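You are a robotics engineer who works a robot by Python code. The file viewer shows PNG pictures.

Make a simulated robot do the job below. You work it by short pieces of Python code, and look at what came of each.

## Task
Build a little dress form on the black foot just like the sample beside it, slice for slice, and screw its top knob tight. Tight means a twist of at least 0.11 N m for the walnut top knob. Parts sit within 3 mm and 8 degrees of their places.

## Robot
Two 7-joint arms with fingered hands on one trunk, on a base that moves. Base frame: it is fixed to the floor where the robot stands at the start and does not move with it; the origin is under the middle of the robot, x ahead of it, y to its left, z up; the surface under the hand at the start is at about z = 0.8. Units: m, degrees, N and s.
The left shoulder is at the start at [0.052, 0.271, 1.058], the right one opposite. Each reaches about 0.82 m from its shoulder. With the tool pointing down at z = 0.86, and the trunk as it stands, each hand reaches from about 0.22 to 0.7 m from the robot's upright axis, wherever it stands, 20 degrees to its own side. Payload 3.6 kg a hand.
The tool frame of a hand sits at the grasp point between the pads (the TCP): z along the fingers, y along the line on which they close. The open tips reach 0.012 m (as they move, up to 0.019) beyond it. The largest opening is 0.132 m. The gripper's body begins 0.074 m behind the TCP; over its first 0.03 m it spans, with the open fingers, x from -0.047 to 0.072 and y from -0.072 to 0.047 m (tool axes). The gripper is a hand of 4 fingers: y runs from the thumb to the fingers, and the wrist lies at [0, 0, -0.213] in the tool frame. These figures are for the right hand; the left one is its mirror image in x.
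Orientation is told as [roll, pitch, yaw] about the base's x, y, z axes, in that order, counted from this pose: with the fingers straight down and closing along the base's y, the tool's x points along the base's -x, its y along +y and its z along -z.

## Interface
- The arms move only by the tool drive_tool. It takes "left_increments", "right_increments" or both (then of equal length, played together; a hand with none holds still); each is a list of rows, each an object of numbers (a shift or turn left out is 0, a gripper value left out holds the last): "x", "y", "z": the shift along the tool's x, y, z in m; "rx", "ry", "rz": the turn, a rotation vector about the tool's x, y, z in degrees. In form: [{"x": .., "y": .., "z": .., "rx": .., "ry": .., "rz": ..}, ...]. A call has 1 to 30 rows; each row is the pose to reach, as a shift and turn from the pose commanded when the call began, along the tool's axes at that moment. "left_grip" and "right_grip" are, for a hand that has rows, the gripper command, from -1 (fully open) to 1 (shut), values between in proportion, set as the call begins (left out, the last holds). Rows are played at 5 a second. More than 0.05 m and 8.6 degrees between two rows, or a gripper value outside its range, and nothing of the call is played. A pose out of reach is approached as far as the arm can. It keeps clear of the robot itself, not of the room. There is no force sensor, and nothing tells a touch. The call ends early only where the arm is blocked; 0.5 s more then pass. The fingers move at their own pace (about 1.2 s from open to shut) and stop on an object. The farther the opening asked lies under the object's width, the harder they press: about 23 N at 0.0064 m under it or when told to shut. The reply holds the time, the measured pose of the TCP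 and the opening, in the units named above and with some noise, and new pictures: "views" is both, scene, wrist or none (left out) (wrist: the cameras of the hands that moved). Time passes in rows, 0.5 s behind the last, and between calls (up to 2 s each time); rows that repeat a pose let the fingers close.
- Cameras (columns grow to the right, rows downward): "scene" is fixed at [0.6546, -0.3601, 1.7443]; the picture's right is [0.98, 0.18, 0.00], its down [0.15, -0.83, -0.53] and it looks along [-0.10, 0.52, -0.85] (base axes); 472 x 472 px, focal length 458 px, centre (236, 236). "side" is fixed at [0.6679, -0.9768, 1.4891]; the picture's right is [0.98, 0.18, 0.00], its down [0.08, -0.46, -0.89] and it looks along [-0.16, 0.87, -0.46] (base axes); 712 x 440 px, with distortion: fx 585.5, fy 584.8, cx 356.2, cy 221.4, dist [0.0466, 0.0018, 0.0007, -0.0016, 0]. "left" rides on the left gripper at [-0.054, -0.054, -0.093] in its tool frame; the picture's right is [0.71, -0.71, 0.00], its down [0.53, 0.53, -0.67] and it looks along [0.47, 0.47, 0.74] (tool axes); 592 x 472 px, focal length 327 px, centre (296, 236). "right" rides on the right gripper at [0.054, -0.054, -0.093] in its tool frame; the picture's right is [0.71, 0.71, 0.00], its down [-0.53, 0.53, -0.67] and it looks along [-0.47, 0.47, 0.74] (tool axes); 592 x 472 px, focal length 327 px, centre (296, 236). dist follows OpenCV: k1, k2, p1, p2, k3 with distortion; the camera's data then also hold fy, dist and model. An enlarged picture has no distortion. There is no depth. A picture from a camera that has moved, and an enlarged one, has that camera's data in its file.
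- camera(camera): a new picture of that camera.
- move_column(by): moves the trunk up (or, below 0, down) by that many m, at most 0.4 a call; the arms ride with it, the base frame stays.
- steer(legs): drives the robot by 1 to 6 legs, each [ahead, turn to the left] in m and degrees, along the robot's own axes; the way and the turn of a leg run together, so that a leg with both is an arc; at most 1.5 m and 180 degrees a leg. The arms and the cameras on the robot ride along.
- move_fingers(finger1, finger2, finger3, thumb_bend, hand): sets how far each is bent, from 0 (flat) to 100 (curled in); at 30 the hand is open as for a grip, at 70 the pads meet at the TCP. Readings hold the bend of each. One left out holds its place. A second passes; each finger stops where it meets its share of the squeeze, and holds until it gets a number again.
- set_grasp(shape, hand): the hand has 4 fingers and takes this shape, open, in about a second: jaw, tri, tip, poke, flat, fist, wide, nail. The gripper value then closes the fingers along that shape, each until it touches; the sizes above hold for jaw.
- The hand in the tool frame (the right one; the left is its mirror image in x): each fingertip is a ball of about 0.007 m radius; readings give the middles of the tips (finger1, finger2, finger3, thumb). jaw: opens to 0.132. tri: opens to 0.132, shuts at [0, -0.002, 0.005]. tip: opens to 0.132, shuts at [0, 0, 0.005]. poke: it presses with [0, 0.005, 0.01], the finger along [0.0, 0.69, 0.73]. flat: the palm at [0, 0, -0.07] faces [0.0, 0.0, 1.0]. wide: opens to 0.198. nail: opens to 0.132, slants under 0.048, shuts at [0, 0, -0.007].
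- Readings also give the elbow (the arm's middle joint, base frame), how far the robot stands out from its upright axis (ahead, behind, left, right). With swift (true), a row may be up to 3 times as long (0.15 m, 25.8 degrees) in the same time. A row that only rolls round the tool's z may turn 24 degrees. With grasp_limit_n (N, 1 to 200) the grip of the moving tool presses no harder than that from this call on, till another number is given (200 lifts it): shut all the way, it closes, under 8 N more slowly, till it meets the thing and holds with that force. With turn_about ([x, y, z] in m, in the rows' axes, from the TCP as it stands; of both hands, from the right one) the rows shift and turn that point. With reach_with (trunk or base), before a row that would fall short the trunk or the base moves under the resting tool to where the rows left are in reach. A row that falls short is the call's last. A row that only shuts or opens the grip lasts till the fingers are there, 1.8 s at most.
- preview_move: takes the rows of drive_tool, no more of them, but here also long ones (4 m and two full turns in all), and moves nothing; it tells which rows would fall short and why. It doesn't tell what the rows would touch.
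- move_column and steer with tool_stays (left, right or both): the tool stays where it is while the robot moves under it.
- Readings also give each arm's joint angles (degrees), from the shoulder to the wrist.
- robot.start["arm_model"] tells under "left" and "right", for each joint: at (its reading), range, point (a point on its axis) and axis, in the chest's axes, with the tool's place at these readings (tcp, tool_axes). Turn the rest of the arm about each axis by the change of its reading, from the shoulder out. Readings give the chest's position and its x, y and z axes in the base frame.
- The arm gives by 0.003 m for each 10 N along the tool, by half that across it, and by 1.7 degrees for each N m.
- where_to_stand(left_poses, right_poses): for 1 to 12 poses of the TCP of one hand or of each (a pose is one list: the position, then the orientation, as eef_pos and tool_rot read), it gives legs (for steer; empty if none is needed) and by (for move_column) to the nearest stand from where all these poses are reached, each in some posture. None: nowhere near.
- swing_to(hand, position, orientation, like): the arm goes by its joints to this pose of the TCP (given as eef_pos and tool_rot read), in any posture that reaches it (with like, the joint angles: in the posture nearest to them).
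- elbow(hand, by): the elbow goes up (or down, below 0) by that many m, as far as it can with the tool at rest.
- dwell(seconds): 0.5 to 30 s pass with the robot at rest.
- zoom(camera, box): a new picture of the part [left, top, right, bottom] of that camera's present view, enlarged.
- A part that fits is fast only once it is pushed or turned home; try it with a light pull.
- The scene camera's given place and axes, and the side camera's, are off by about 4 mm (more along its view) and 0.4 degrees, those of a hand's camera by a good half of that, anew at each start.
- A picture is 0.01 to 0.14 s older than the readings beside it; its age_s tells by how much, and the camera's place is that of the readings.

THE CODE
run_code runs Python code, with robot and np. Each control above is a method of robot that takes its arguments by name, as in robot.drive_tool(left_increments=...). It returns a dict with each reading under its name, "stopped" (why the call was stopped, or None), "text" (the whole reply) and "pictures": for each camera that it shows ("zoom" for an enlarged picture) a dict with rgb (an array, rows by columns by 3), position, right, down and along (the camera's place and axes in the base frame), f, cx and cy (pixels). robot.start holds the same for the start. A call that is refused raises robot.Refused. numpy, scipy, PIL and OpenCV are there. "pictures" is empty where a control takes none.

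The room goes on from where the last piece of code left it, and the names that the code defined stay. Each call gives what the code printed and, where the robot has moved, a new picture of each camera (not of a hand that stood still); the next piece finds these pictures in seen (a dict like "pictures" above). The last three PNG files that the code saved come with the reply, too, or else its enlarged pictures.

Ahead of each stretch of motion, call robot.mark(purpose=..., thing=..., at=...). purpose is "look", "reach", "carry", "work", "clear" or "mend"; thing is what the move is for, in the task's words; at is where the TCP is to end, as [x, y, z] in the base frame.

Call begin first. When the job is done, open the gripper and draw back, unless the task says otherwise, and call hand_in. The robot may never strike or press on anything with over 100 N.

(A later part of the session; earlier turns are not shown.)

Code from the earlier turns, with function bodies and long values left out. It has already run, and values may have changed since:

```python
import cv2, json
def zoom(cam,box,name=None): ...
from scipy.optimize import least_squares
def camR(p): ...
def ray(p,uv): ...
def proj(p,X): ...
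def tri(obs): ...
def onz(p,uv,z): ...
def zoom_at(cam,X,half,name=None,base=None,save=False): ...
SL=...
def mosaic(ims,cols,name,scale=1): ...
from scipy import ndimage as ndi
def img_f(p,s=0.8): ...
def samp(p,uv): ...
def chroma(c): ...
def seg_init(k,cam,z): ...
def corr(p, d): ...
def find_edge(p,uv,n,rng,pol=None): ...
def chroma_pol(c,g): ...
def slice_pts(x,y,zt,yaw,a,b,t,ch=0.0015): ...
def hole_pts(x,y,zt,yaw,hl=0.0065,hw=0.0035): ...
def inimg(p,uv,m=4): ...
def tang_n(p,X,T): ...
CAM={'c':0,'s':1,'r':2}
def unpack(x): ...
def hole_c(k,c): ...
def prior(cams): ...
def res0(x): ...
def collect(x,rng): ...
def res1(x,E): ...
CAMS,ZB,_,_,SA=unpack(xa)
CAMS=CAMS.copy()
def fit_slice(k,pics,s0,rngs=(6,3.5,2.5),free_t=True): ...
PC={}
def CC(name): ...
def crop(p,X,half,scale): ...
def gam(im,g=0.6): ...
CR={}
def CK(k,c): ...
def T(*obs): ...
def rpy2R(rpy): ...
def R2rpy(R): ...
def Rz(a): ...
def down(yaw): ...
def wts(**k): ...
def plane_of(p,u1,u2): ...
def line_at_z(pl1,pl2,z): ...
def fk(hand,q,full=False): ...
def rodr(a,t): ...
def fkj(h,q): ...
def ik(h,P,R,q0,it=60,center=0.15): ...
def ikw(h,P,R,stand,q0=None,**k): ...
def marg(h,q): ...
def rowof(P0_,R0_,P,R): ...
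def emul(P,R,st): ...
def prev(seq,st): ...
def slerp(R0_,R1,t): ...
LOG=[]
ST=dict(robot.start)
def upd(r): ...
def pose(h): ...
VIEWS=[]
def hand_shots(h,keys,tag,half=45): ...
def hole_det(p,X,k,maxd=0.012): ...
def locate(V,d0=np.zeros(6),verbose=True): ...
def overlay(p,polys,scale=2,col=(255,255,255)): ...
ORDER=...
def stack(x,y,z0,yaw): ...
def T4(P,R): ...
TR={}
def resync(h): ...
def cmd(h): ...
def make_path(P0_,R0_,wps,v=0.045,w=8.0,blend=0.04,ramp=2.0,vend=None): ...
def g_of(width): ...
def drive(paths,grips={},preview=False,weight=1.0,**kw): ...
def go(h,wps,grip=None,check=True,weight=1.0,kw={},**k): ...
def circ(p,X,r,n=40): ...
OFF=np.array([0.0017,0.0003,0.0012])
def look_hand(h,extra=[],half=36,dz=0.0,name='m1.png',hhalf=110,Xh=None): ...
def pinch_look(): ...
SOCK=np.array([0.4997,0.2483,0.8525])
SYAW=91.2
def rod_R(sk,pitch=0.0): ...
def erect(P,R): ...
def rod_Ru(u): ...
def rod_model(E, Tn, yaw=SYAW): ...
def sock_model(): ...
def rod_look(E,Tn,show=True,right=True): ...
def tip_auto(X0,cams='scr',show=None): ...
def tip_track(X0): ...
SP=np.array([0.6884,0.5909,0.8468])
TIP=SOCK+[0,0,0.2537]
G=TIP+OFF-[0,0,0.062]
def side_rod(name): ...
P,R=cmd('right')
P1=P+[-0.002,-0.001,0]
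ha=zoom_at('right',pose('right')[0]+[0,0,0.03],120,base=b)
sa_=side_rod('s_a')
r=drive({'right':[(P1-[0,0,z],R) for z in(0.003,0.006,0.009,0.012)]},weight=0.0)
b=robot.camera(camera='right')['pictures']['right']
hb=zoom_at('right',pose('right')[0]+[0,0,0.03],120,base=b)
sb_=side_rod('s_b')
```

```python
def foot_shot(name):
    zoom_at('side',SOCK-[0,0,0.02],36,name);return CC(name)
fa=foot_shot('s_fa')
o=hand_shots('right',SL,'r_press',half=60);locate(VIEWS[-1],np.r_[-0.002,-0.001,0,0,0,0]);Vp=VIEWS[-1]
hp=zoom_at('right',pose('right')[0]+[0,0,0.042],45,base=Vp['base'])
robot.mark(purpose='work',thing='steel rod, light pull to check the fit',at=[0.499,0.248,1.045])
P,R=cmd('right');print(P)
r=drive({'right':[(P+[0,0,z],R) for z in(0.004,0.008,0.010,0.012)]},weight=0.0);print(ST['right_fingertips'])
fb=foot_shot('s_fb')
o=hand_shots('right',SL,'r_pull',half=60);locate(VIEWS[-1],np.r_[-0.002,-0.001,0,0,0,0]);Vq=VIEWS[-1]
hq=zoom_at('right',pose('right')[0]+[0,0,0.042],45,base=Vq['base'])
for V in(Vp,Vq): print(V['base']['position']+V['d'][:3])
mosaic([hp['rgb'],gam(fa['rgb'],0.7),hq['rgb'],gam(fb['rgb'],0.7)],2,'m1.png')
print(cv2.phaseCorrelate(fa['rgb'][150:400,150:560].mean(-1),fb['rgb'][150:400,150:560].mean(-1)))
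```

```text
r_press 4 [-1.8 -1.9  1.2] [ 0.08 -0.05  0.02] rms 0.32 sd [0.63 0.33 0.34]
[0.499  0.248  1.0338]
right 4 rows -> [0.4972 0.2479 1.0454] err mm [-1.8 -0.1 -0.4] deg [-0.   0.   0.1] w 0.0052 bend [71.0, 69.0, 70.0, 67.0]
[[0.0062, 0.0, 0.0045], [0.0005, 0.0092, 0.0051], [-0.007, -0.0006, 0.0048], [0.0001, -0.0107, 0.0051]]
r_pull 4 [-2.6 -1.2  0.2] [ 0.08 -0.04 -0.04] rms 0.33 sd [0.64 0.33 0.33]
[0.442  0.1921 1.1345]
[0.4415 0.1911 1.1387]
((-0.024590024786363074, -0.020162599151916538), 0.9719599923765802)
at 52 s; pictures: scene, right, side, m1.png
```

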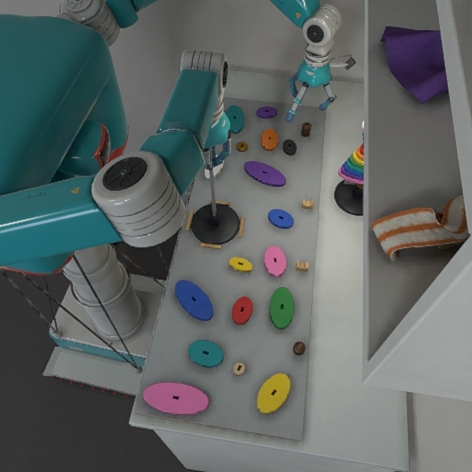

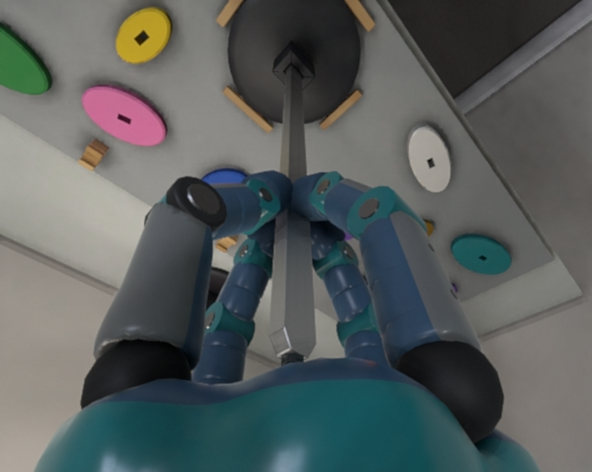

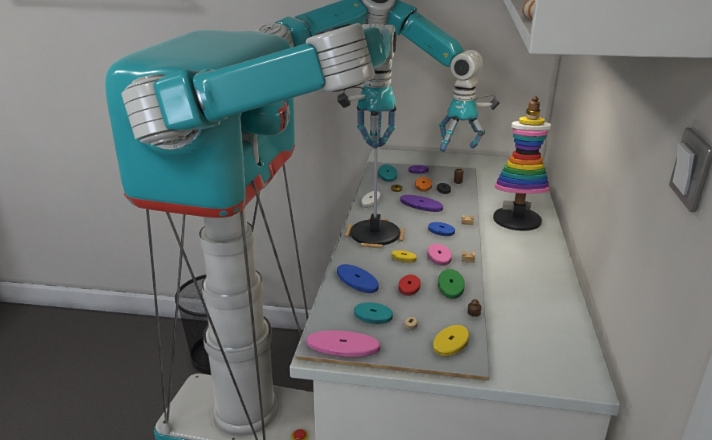

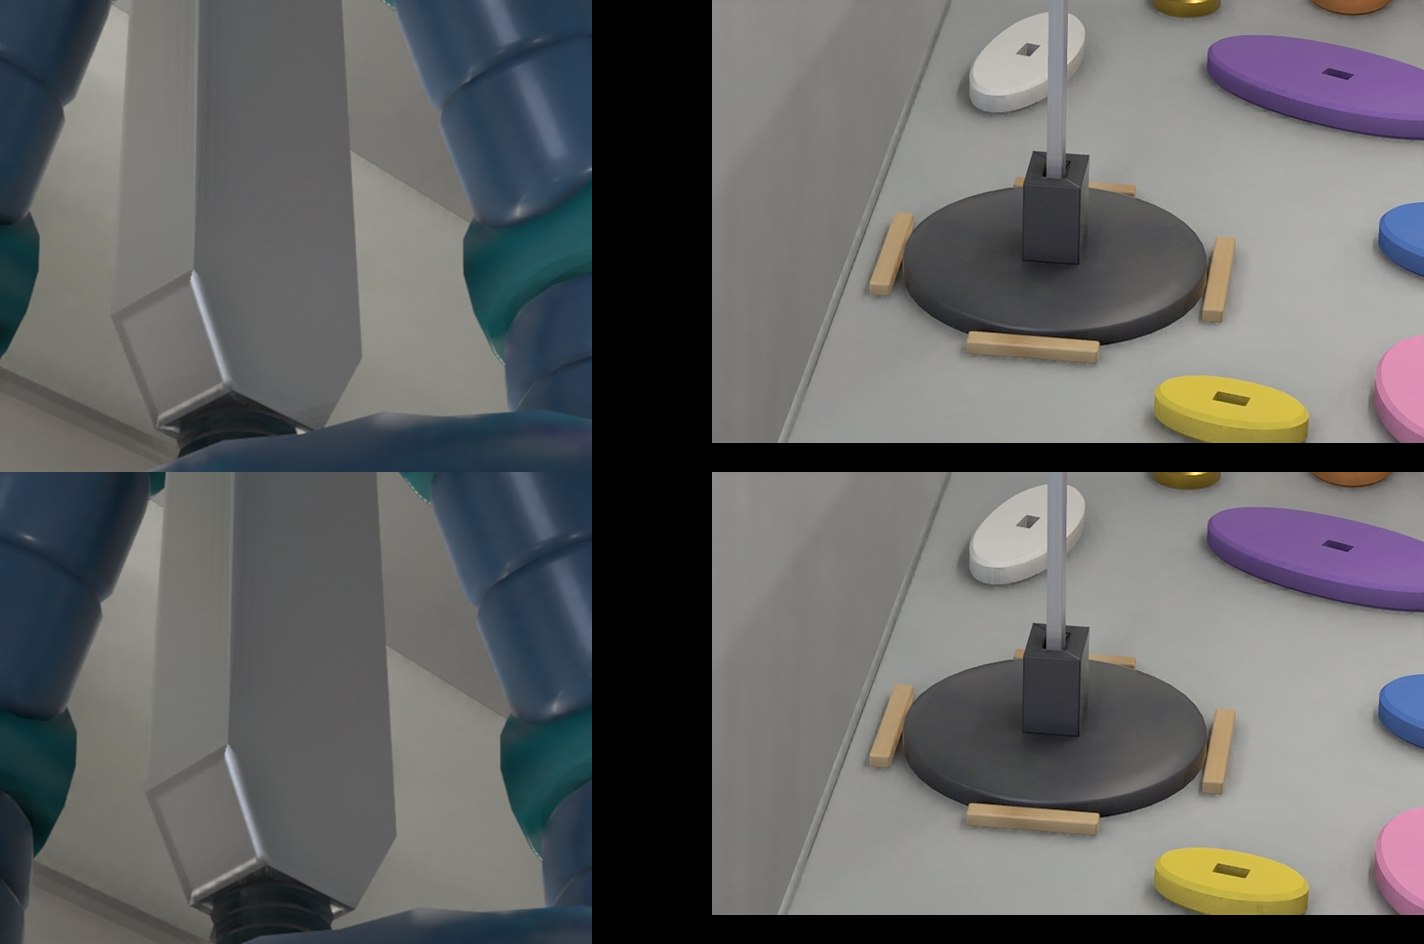

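```python
def rod_x_side(z,half=36):
    X=np.array([SOCK[0],SOCK[1],z]);q=corr(zoom_at('side',X,half),CAMS[1]);u,v=proj(q,X)
    return q,u,v
q,u,v=rod_x_side(1.015)
cr=crop(q,[SOCK[0],SOCK[1],1.015],40,6)
qc=corr(zoom_at('scene',[SOCK[0],SOCK[1],1.0],39),CAMS[0]);cr2=crop(qc,[SOCK[0],SOCK[1],1.0],40,6)
hh=corr(zoom_at('right',[SOCK[0],SOCK[1],0.93],90,base=Vq['base']),Vq['d'])
M=rod_model(SOCK-[0,0,0.031],SOCK+[0,0,0.2446])+sock_model()
mosaic([overlay(cr,M,1,(255,255,0)),overlay(cr2,M,1,(255,255,0)),overlay(hh,M,1.2,(255,255,0)),overlay(corr(hq,Vq['d']),M,1.2,(255,255,0))],2,'m1.png')
```

```text
at 52 s; pictures: m1.png
```

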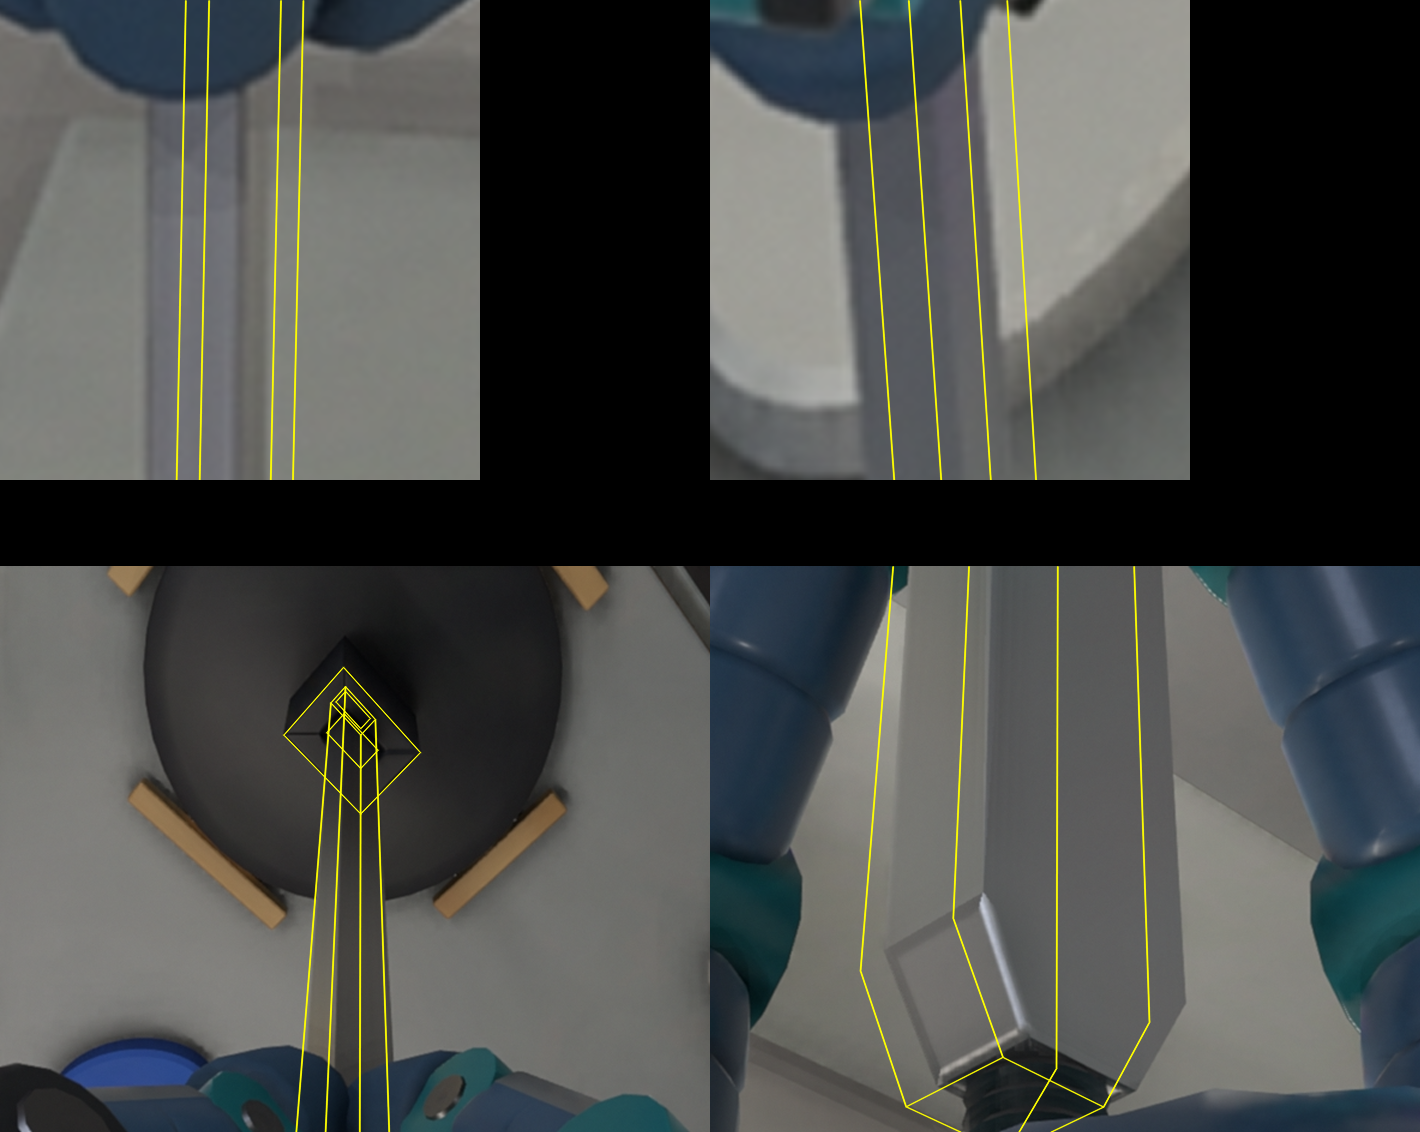

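```python
robot.mark(purpose='work',thing='steel rod, lifted clear to press it home again',at=[0.5,0.249,1.079])
P,R=cmd('right');P1=P+[0.0018,0.0011,0]
r=drive({'right':[(P1+[0,0,z],R) for z in(0.003,0.012,0.023,0.030,0.033)]},weight=1.0)
def end_look(zE):
    ims=[];M=rod_model(SOCK+[0,0,zE],SOCK+[0,0,zE+0.2756])+sock_model()
    for c,cam in(('s','side'),('c','scene')):
        q=corr(zoom_at(cam,SOCK,36 if c=='s' else 39),CAMS[CAM[c]]);cr=crop(q,SOCK,48,5);CR[c+'e']=cr;cr=dict(cr);cr['rgb']=gam(cr['rgb'],0.6);ims+=[cr['rgb'],overlay(cr,M,1,(255,255,0))]
    mosaic(ims,2,'m1.png')
end_look(0.0025)
```

```text
right 5 rows -> [0.4979 0.2482 1.0791] err mm [-2.9 -0.9  0.3] deg [-0.   0.1  0.1] w 0.0052 bend [71.0, 69.0, 70.0, 67.0]
at 53 s; pictures: scene, right, side, m1.png
```

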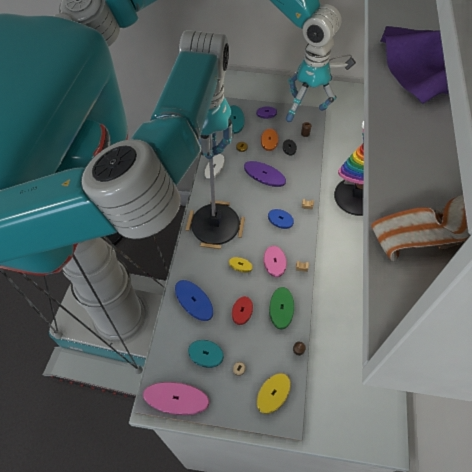

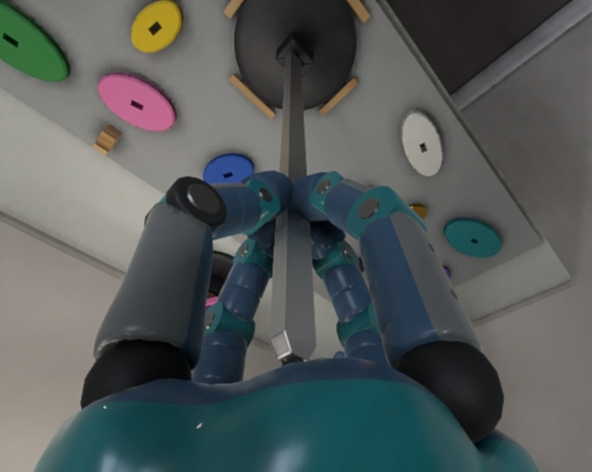

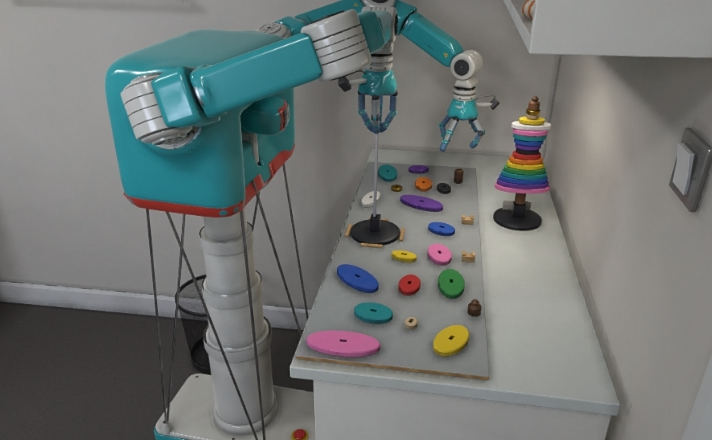

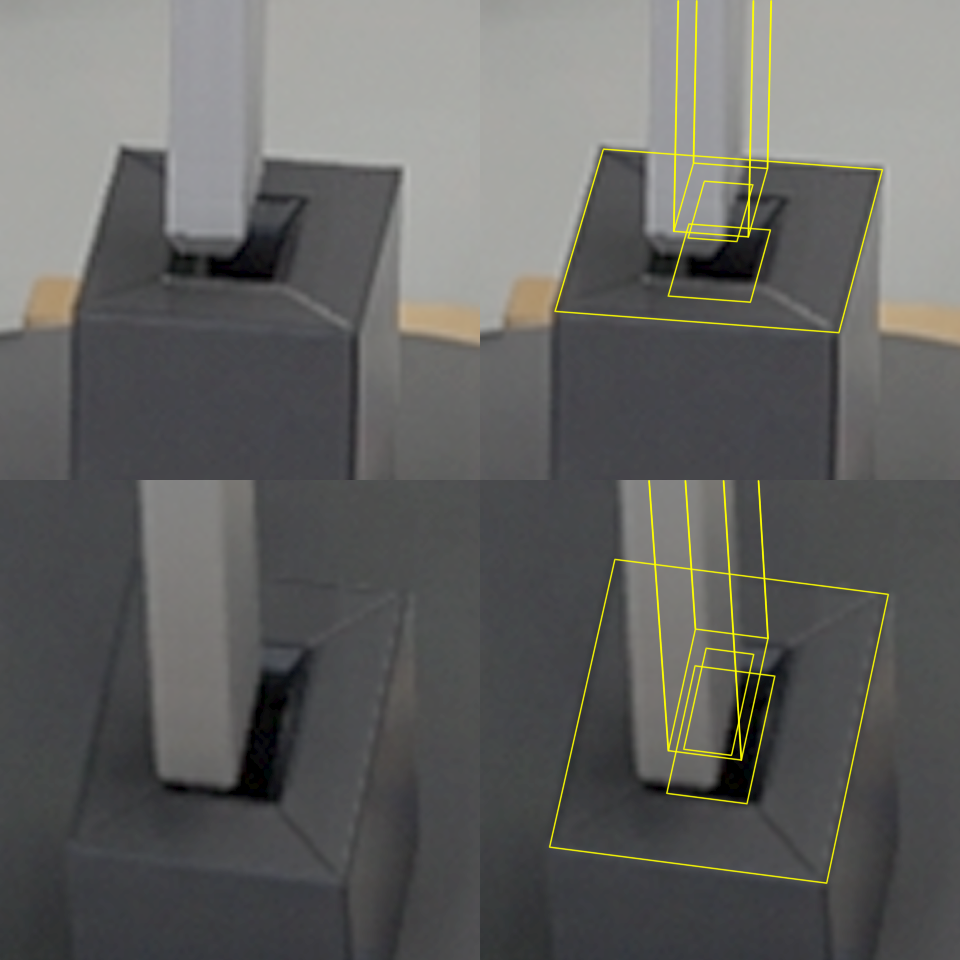

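```python
a,e1=tri([(CR['se'],(204,237)),(CR['ce'],(197,781-480))]);E_m=a+Rz(SYAW)@[0.0059,0,0]-[0,0,0.001];print('E',(E_m-SOCK)*1000,e1)
for l in LOG[-8:]:
    q=l['right_joint angles'];cp=np.array(l['chest position']);cr_=np.array(l['chest axes']).T;p_,r_,_,_=fkj('right',np.array(q))
    print(l['time_s'],l['robot x, y, heading'],l['chest position'],l['right_eef_pos'],((cp+cr_@p_)-l['right_eef_pos']).round(4),q)
```

```text
E [-1.48   -3.7823  3.9995] [0.1, 0.1]
38.0 [-0.0469, 0.1876, -3.1] [-0.0394, 0.189, 1.1722] [0.3734, 0.1796, 1.2974] [-0.0005  0.0005  0.0007] [125.0, 20.8, -64.0, 51.9, 113.8, -115.4, -22.9]
43.5 [-0.0469, 0.1876, -3.1] [-0.0395, 0.1891, 1.1719] [0.3733, 0.1795, 1.2975] [-0.0002  0.0005  0.0005] [125.0, 20.8, -64.0, 51.8, 113.8, -115.4, -22.9]
45.3 [0.1501, 0.1781, -2.9] [0.1581, 0.1775, 1.1716] [0.572, 0.1693, 1.2972] [-0.0005  0.0005 -0.0003] [125.0, 20.8, -64.1, 51.7, 113.8, -115.4, -23.0]
48.6 [0.15, 0.1781, -2.9] [0.156, 0.1778, 1.1735] [0.5008, 0.2491, 1.0459] [-0.0003 -0.      0.0011] [109.9, 14.2, -79.3, 86.9, 107.2, -83.1, -0.3]
49.7 [0.15, 0.1781, -2.9] [0.156, 0.1778, 1.1735] [0.4988, 0.2466, 1.0459] [-0.0014  0.0019  0.0016] [110.0, 14.4, -79.2, 87.7, 107.2, -83.0, 0.2]
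50.8 [0.15, 0.1781, -2.9] [0.1545, 0.177, 1.1733] [0.496, 0.2513, 1.0418] [-0.0003 -0.0019  0.0007] [109.5, 14.1, -79.4, 87.9, 106.5, -82.4, 0.6]
51.9 [0.15, 0.1781, -2.9] [0.1565, 0.1779, 1.1735] [0.4972, 0.2479, 1.0454] [-0.0008  0.0009  0.0021] [109.8, 14.4, -78.9, 88.0, 107.0, -83.1, 0.6]
53.3 [0.15, 0.1781, -2.9] [0.1553, 0.1768, 1.1743] [0.4979, 0.2482, 1.0791] [-0.0007 -0.0004  0.0017] [112.8, 15.4, -77.1, 85.9, 110.3, -85.7, -1.1]
at 53 s; pictures: none, as the robot has not moved
```

```python
robot.mark(purpose='work',thing='steel rod, pressed home in the black foot',at=[0.4996,0.249,1.042])
P,R=cmd('right');Pm,_=pose('right');print(P)
off=[(1.5,3.5,0),(1.5,3.5,-3),(1.5,3.5,-7),(1.5,3.0,-12),(1.5,1.5,-20),(1.5,0.8,-29),(1.5,0.8,-35),(2.3,-0.5,-40),(3.2,-2,-44),(4,-3.3,-48)]
r=drive({'right':[(P+np.array(o)/1000,R) for o in off[:5]]},weight=0.0)
end_look(-0.016)
ok=abs(pose('right')[0][2]-(Pm[2]-0.020))<0.002
print('entered',ok)
if ok:
    r=drive({'right':[(P+np.array(o)/1000,R) for o in off[5:]]},weight=0.0)
    o=hand_shots('right',SL,'r_press2',half=60);locate(VIEWS[-1],np.r_[-0.002,-0.001,0,0,0,0]);Vp=VIEWS[-1];print(Vp['base']['position']+Vp['d'][:3])
    hp=zoom_at('right',pose('right')[0]+[0,0,0.042],45,base=Vp['base'])
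    q,u,v=rod_x_side(1.015);cr=crop(q,[SOCK[0],SOCK[1],1.015],40,6)
    M=rod_model(SOCK-[0,0,0.0335],SOCK+[0,0,0.2421])
    mosaic([overlay(cr,M,1,(255,255,0)),overlay(corr(hp,Vp['d']),M,1.0,(255,255,0))],2,'m2.png')
```

```text
[0.4994 0.2487 1.0789]
right 5 rows -> [0.5007 0.2507 1.059 ] err mm [-0.2  0.5  0.1] deg [-0.  -0.   0.1] w 0.0052 bend [71.0, 69.0, 70.0, 67.0]
entered True
right 5 rows -> [0.5025 0.2477 1.0396] err mm [-0.9  2.3  8.7] deg [ 0.5 -0.3 -0.1] w 0.0053 bend [71.0, 69.0, 70.0, 67.0]
r_press2 4 [-3.2 -2.5 -0.1] [ 0.15 -0.05 -0.06] rms 0.32 sd [0.63 0.32 0.33]
[0.4462 0.1895 1.1327]
at 56 s; pictures: scene, right, side, m1.png, m2.png
```

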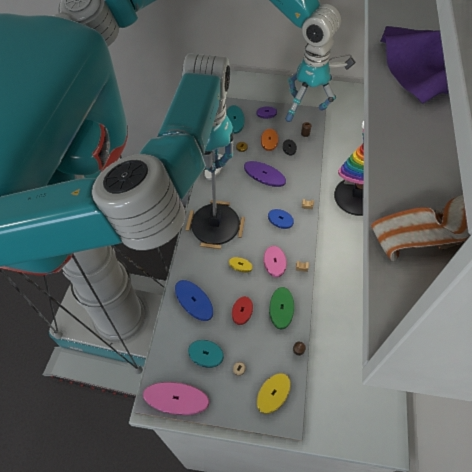

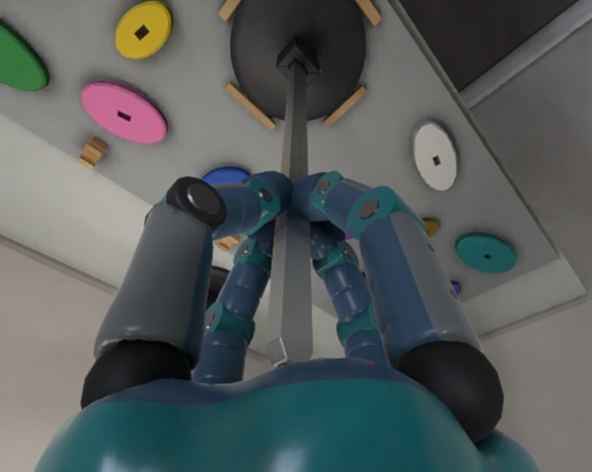

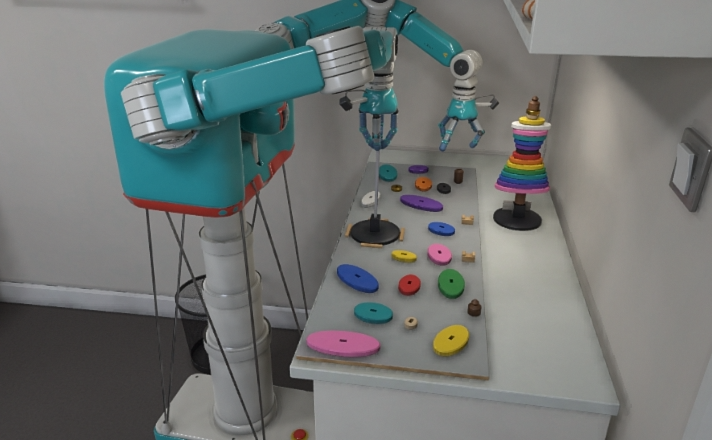

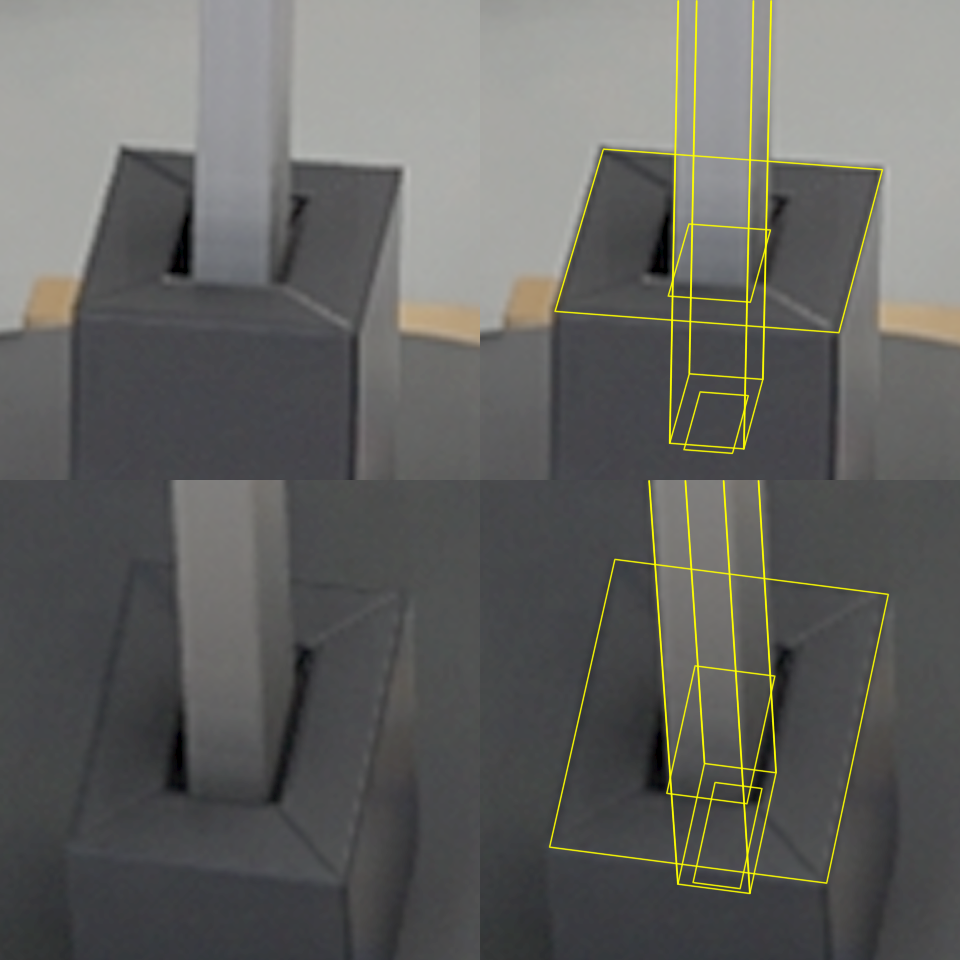

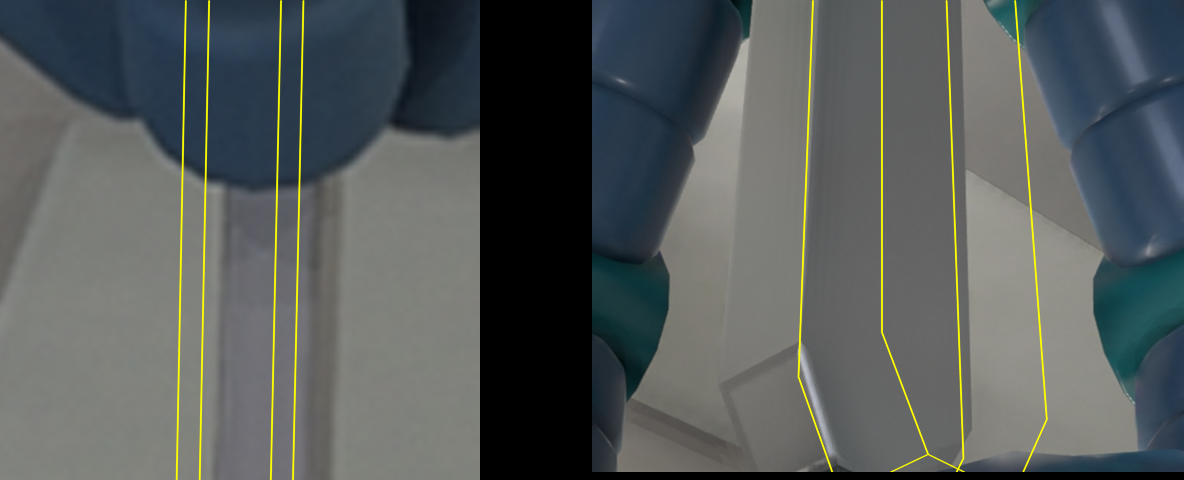

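```python
def ell(k,n=720):
    s=PC[k];t=np.linspace(0,2*np.pi,n,endpoint=False);c,sn=np.cos(s[3]),np.sin(s[3])
    u,v=s[4]*np.cos(t),s[5]*np.sin(t);return np.stack([s[0]+c*u-sn*v,s[1]+sn*u+c*v],-1)
def disc(c,r): t=np.linspace(0,2*np.pi,200);return np.array(c)[:2]+r*np.stack([np.cos(t),np.sin(t)],-1)
def rc_of(k):
    E=ell(k);a=PC[k][3]+np.pi/4;d=np.array([np.cos(a),np.sin(a)])
    for r in np.arange(0.07,0.005,-0.0001):
        if np.linalg.norm(E-(PC[k][:2]+r*d),axis=1).min()<0.0072: return r
KN=np.array([0.7339,-0.0302,0.8377])
cr1=onz(CC('c_mid'),(436,72),ZB+0.012);cr2=onz(CC('c_mid'),(420,253),ZB+0.012);print(cr1,cr2)
OB={'foot':disc(SOCK,0.073),'knob':disc(KN,0.015),'cr1':disc(cr1,0.018),'cr2':disc(cr2,0.018)}
HAND={k:('left' if PC[k][1]>0.25 else 'right') for k in ORDER}
PLACE={'left':46.2,'right':-43.8}
PL={}
for i,k in enumerate(ORDER):
    h=HAND[k];th=np.degrees(PC[k][3]);dl=(SYAW-th+90)%180-90
    if k=='pink_L': dl-=180
    py=PLACE[h]+(90 if k=='purple_S' else 0);yaw=py-dl;rc=rc_of(k)
    obs=dict(OB);obs.update({j:ell(j) for j in ORDER[i+1:]});best=(1,'')
    for a in np.radians(yaw+np.array([0,90,180,270])):
        for rr in(rc+0.008,rc+0.016):
            c=PC[k][:2]+rr*np.array([np.cos(a),np.sin(a)])
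            for j,E in obs.items(): best=min(best,(np.linalg.norm(E-c,axis=1).min()-0.009,j))
    PL[k]=dict(h=h,yaw=yaw,py=py,rc=rc,dl=dl)
    print(k,h,'yaw',round(yaw,1),'->',py,'rc',round(rc*1000,1),'clear',round(best[0]*1000),best[1])
```

```text
[0.717  0.3404 0.8189] [0.7208 0.1637 0.8189]
pink_L right yaw 46.6 -> -43.8 rc 46.2 clear 17 teal_S
purple_L left yaw 113.0 -> 46.2 rc 44.7 clear 26 orange
blue_L right yaw 5.8 -> -43.8 rc 44.0 clear 21 red
teal_L left yaw 58.3 -> 46.2 rc 42.7 clear 20 purple_S
green right yaw -40.9 -> -43.8 rc 40.9 clear 20 red
yellow_L right yaw -73.3 -> -43.8 rc 39.4 clear 36 neck
orange left yaw 49.5 -> 46.2 rc 36.1 clear -5 black
red right yaw -52.2 -> -43.8 rc 33.0 clear 44 teal_S
black left yaw 62.0 -> 46.2 rc 29.0 clear 74 brass
purple_S left yaw 59.6 -> 136.2 rc 31.0 clear 81 brass
blue_S left yaw 113.0 -> 46.2 rc 34.5 clear 8 cr1
teal_S right yaw 36.5 -> -43.8 rc 38.3 clear 27 neck
pink_S right yaw -29.3 -> -43.8 rc 38.2 clear 1 cr2
white left yaw 31.2 -> 46.2 rc 33.9 clear 38 brass
yellow_S right yaw 33.9 -> -43.8 rc 27.5 clear 6 foot
neck right yaw -66.1 -> -43.8 rc 19.3 clear 72 knob
brass left yaw 24.8 -> 46.2 rc 22.7 clear 148 foot
at 56 s; pictures: none, as the robot has not moved
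```

```python
OFFH={'left':np.array([0.0012,0.0008,0.0]),'right':np.array([0.0003,0.0010,0.0])}
ZPICK={'left':0.8222,'right':0.8222}
def pre_w(k,m=0.007): return 2*(PL[k]['rc']+m)-0.0144
def hover_of(k,z=0.875): h=PL[k]['h'];return np.r_[PC[k][:2]+OFFH[h][:2],z],down(PL[k]['yaw'])
P,R=cmd('right');print(P)
Pc=np.array([0.5000,0.2490,1.0400])
robot.mark(purpose='work',thing='steel rod, pressed home in the black foot',at=list(map(float,Pc)))
r=drive({'right':[(P+[-0.002,0.0015,0.002],R),(Pc,R)]},weight=0.3)
Hv,Rv=hover_of('pink_L',0.90)
wps=[(Pc+[0,0,0.105],R),(np.array([0.51,0.13,1.13]),slerp(R,Rv,0.25)),(np.array([0.51,-0.12,0.98]),slerp(R,Rv,0.9)),(Hv,Rv)]
p=[(Pc,R)]+make_path(Pc,R,wps,blend=0.025)
print(np.array([a for a,b in p])[:8])
if 'every row' in drive({'right':p},preview=True):
    robot.mark(purpose='clear',thing='steel rod',at=list(map(float,Hv)))
    r=drive({'right':p},{'right':g_of(pre_w('pink_L'))});print(ST['right_joint angles'],ST['right_fingertips'])
    zoom_at('side',TIP,36,'s_t');zoom_at('scene',TIP,39,'c_t')
    M=rod_model(SOCK-[0,0,0.0335],SOCK+[0,0,0.2421])
    mosaic([overlay(crop(CC(n),TIP,60,4),M,1,(255,255,0)) for n in('s_t','c_t')],2,'m1.png')
```

```text
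[0.5035 0.2454 1.0309]
right 2 rows -> [0.4987 0.2504 1.0406] err mm [-1.3  1.4  0.6] deg [ 0.2 -0.1 -0.1] w 0.0052 bend [71.0, 69.0, 70.0, 67.0]
[[0.5    0.249  1.04  ]
 [0.5    0.249  1.0507]
 [0.5    0.249  1.0828]
 [0.5    0.2486 1.1256]
 [0.5029 0.215  1.1407]
 [0.5064 0.1727 1.1354]
 [0.5095 0.1308 1.1276]
 [0.51   0.0929 1.1078]]
preview 17 rows: every row is in reach
right 17 rows -> [ 0.5056 -0.1724  0.9002] err mm [-0.3 -1.   0.2] deg [0.2 0.1 0.2] w 0.0899 bend [42.0, 42.0, 42.0, 43.0]
[68.9, 80.0, -80.8, 122.6, 84.9, -71.6, -81.6] [[0.0515, 0.0005, 0.0056], [-0.0003, 0.0523, 0.0053], [-0.0519, 0.0004, 0.0053], [-0.0001, -0.0519, 0.0061]]
at 62 s; pictures: scene, right, side, m1.png
```

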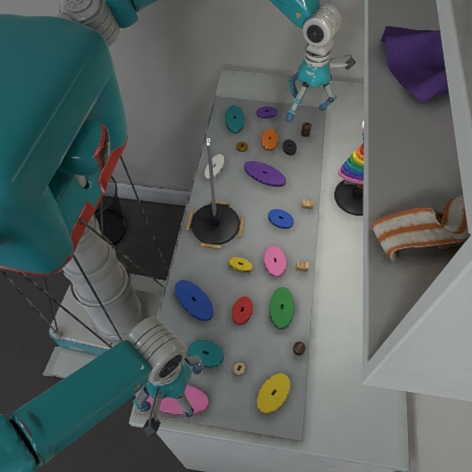

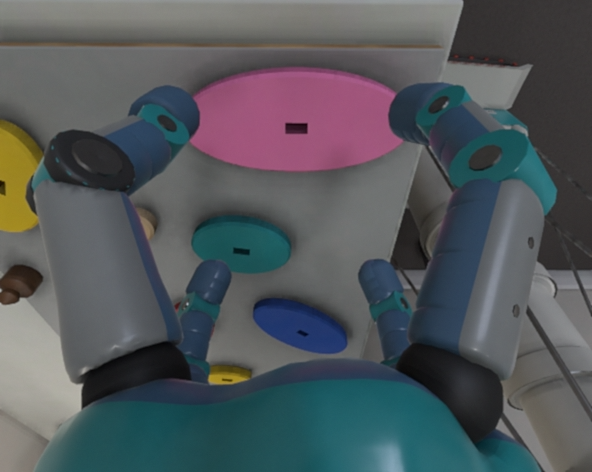

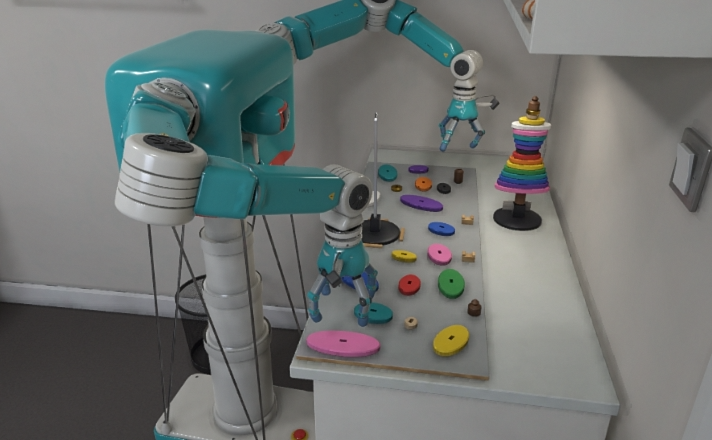

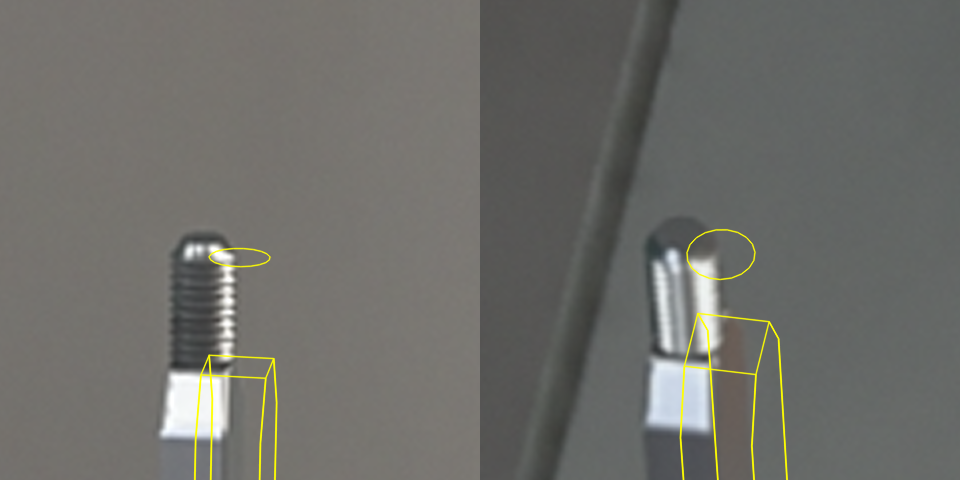

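```python
o=hand_shots('right',SL,'r_pink',half=110);locate(VIEWS[-1],np.r_[-0.001,-0.001,0,0,0,0]);print(VIEWS[-1]['used'])
def calib():
    Vs=[V for V in VIEWS if 'd' in V]
    def f(x,detail=False):
        r=[x[:3]/0.004,x[3:6]/0.003,x[6:9]/0.005,x[9:12]/0.003,x[12:15]/0.005,x[15:18]/0.002];out=[]
        for V in Vs:
            j=3 if V['h']=='left' else 9;Rt=V['pose'][1]
            d=np.r_[x[:3]+Rt@x[j:j+3]+np.cross(x[15:18],V['base']['position']-[0.55,0.25,0.85]),Rt@x[j+3:j+6]+x[15:18]]
            C=V['cov']+np.diag([0.0007**2]*3+[0.0025**2]*3);e=V['d']-d
            r.append(np.linalg.solve(np.linalg.cholesky(C),e));out.append((V['tag'],(e[:3]*1000).round(1),np.degrees(e[3:]).round(2)))
        return out if detail else np.concatenate(r)
    o=least_squares(f,np.zeros(18),x_scale=1e-3,loss='soft_l1');return o.x,f(o.x,True),np.sqrt(np.diag(np.linalg.inv(o.jac.T@o.jac)))
HE,det,sd=calib()
print('map-robot',HE[:3]*1000,'L',HE[3:6]*1000,np.degrees(HE[6:9]),'R',HE[9:12]*1000,np.degrees(HE[12:15]),np.degrees(HE[15:]));print(sd*1000)
for d in det: print(d)
def hand_d(h,base):
    j=3 if h=='left' else 9;Rt=pose(h)[1]
    return np.r_[HE[:3]+Rt@HE[j:j+3]+np.cross(HE[15:18],base['position']-[0.55,0.25,0.85]),Rt@HE[j+3:j+6]+HE[15:18]]
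def facet(q,X0,rad=0.009):
    u,v=proj(q,X0);s=q['f']/np.linalg.norm(X0-q['position']);I=q['rgb'].astype(float).min(-1)
    yy,xx=np.mgrid[:I.shape[0],:I.shape[1]];near=np.hypot(xx-u,yy-v)<rad*s
    m=ndi.binary_opening((I>0.85*np.percentile(I[near],97))&near,np.ones((7,7)))
    lab,n=ndi.label(m)
    if n==0: return None
    cnt=np.bincount(lab.ravel())[1:];l=cnt.argmax()+1;vv,uu=np.nonzero(lab==l)
    return np.array([uu.mean()+.5,vv.mean()+.5]),cnt.max()/s**2*1e6
def tip_meas(show=False):
    F0=TIP+Rz(SYAW)@[-0.0044,0,-0.0138];obs=[];ar=[]
    for c,cam in(('s','side'),('c','scene')):
        q=corr(zoom_at(cam,TIP,36 if c=='s' else 39),CAMS[CAM[c]]);CR[c+'T']=q;f=facet(q,F0)
        if f is not None: obs.append((q,f[0]));ar.append(round(f[1]))
    X,e=tri(obs) if len(obs)==2 else (None,None)
    Xc=onz(obs[-1][0],obs[-1][1],F0[2])
    t=TIP+(Xc-F0)*1.05
    print('tip off',((t-TIP)*1000).round(2),'tri',None if X is None else ((X-F0)*1000).round(2),e,'areas',ar)
    return t
t=tip_meas()
M=rod_model(SOCK-[0,0,0.0335],t-[0,0,0.0113])
mosaic([overlay(crop(CR[n],TIP,60,4),M,1,(255,255,0)) for n in('sT','cT')],2,'m1.png')
```

```text
r_pink 4 [ 2.6 -0.6  2.4] [-0.09  0.26 -0.04] rms 0.39 sd [0.51 0.14 0.44]
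['pink_L', 'blue_L', 'teal_S', 'yellow_S']
map-robot [-1.0569  0.2587 -1.2584] L [ 2.761 -2.169  2.077] [-0.0802 -0.1566 -0.1186] R [ 0.5818 -2.3299 -1.1567] [-0.2462  0.0207  0.0981] [-0.1743 -0.0298  0.0458]
[1.0238 1.0284 2.2144 1.0455 1.1394 2.3011 2.1781 2.0337 1.9215 1.152  1.2855 2.2376 1.8208 1.5779 1.6309 1.6444 1.3409 1.4076]
('r_0', array([-0.1,  0.3, -0.7]), array([ 0.05,  0.02, -0.02]))
('r_up', array([ 0.6,  1. , -0.6]), array([-0.02, -0.09, -0.14]))
('r_st', array([-1.1,  0.2, -0.2]), array([-0.04, -0.01,  0.06]))
('l_st', array([-3.8, -1.4, -5. ]), array([ 0.1 , -0.45, -0.39]))
('l_rod', array([-1.2, -0.1, -0.3]), array([-0.01,  0.02,  0.01]))
('l_back', array([ 0.3, -0.1,  0.7]), array([-0.  ,  0.11,  0.02]))
('r_back', array([ 0.1,  0.4, -1.1]), array([ 0.01, -0.08, -0.09]))
('l_back2', array([ 2.2,  3.2, -0.5]), array([-0.72,  0.02,  0.25]))
('l_sp', array([-0.2, -1. , -1. ]), array([0.1 , 0.44, 0.06]))
('r_fw', array([-1.3, -0.1,  0.1]), array([ 0.02, -0.01, -0.02]))
('r_rod', array([-0.3, -0.9, -0.7]), array([ 0.13, -0.13,  0.12]))
('r_press', array([-0.1, -0.6,  1.2]), array([ 0.  , -0.04,  0.07]))
('r_pull', array([-0.9,  0.1,  0.2]), array([ 0.01, -0.03,  0.01]))
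('r_press2', array([-1.5, -1.1, -0.1]), array([ 0.08, -0.05, -0.01]))
('r_pink', array([2.1, 0.8, 1. ]), array([-0.07,  0.1 ,  0.01]))
tip off [-3.36  0.36  0.  ] tri [-3.31  0.71 -0.39] [0.0, 0.0] areas [24, 22]
at 62 s; pictures: m1.png
```

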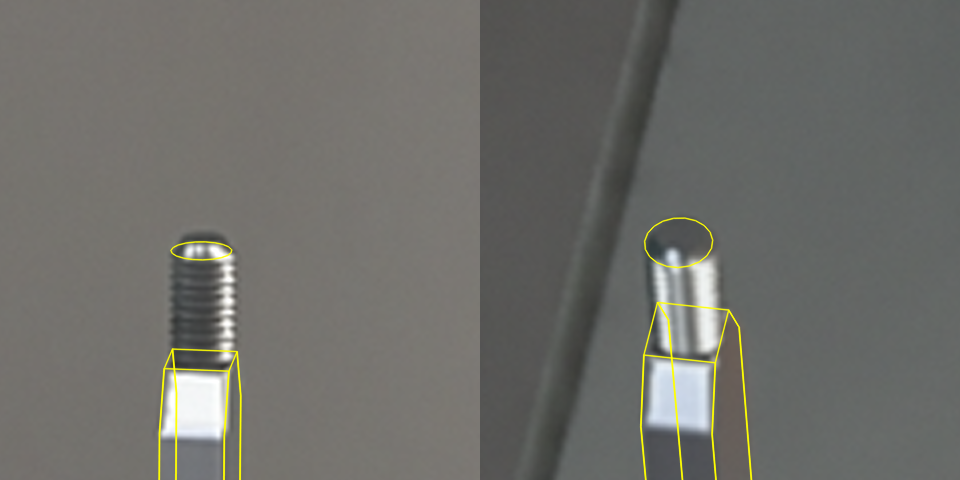

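```python
G=np.r_[SP[:2]+OFFH['left'][:2],0.8405]
robot.mark(purpose='reach',thing='walnut spacer',at=list(map(float,G)))
r=upd(robot.set_grasp(shape='jaw',hand='left'))
for h in TR: TR[h]['obs'].append((TR[h]['D'].copy(),T4(*pose(h)),1.0))
r=go('left',[(G+[0,0,0.035],down(63)),(G,down(63))],grip=g_of(0.046),v=0.025,blend=0.01,kw=dict(grasp_limit_n=10))
print(ST['left_fingertips'])
look_hand('left',dz=0.01)
```

```text
preview 6 rows: every row is in reach
left 6 rows -> [0.6907 0.591  0.8399] err mm [ 1.1 -0.7 -0.6] deg [-0.2 -0.2  0.1] w 0.0502 bend [56.0, 56.0, 56.0, 54.0]
[[-0.0321, 0.0011, 0.0045], [0.0006, 0.0297, 0.005], [0.0297, -0.0001, 0.0049], [0.0003, -0.033, 0.0055]]
at 65 s; pictures: scene, left, side, m1.png
```

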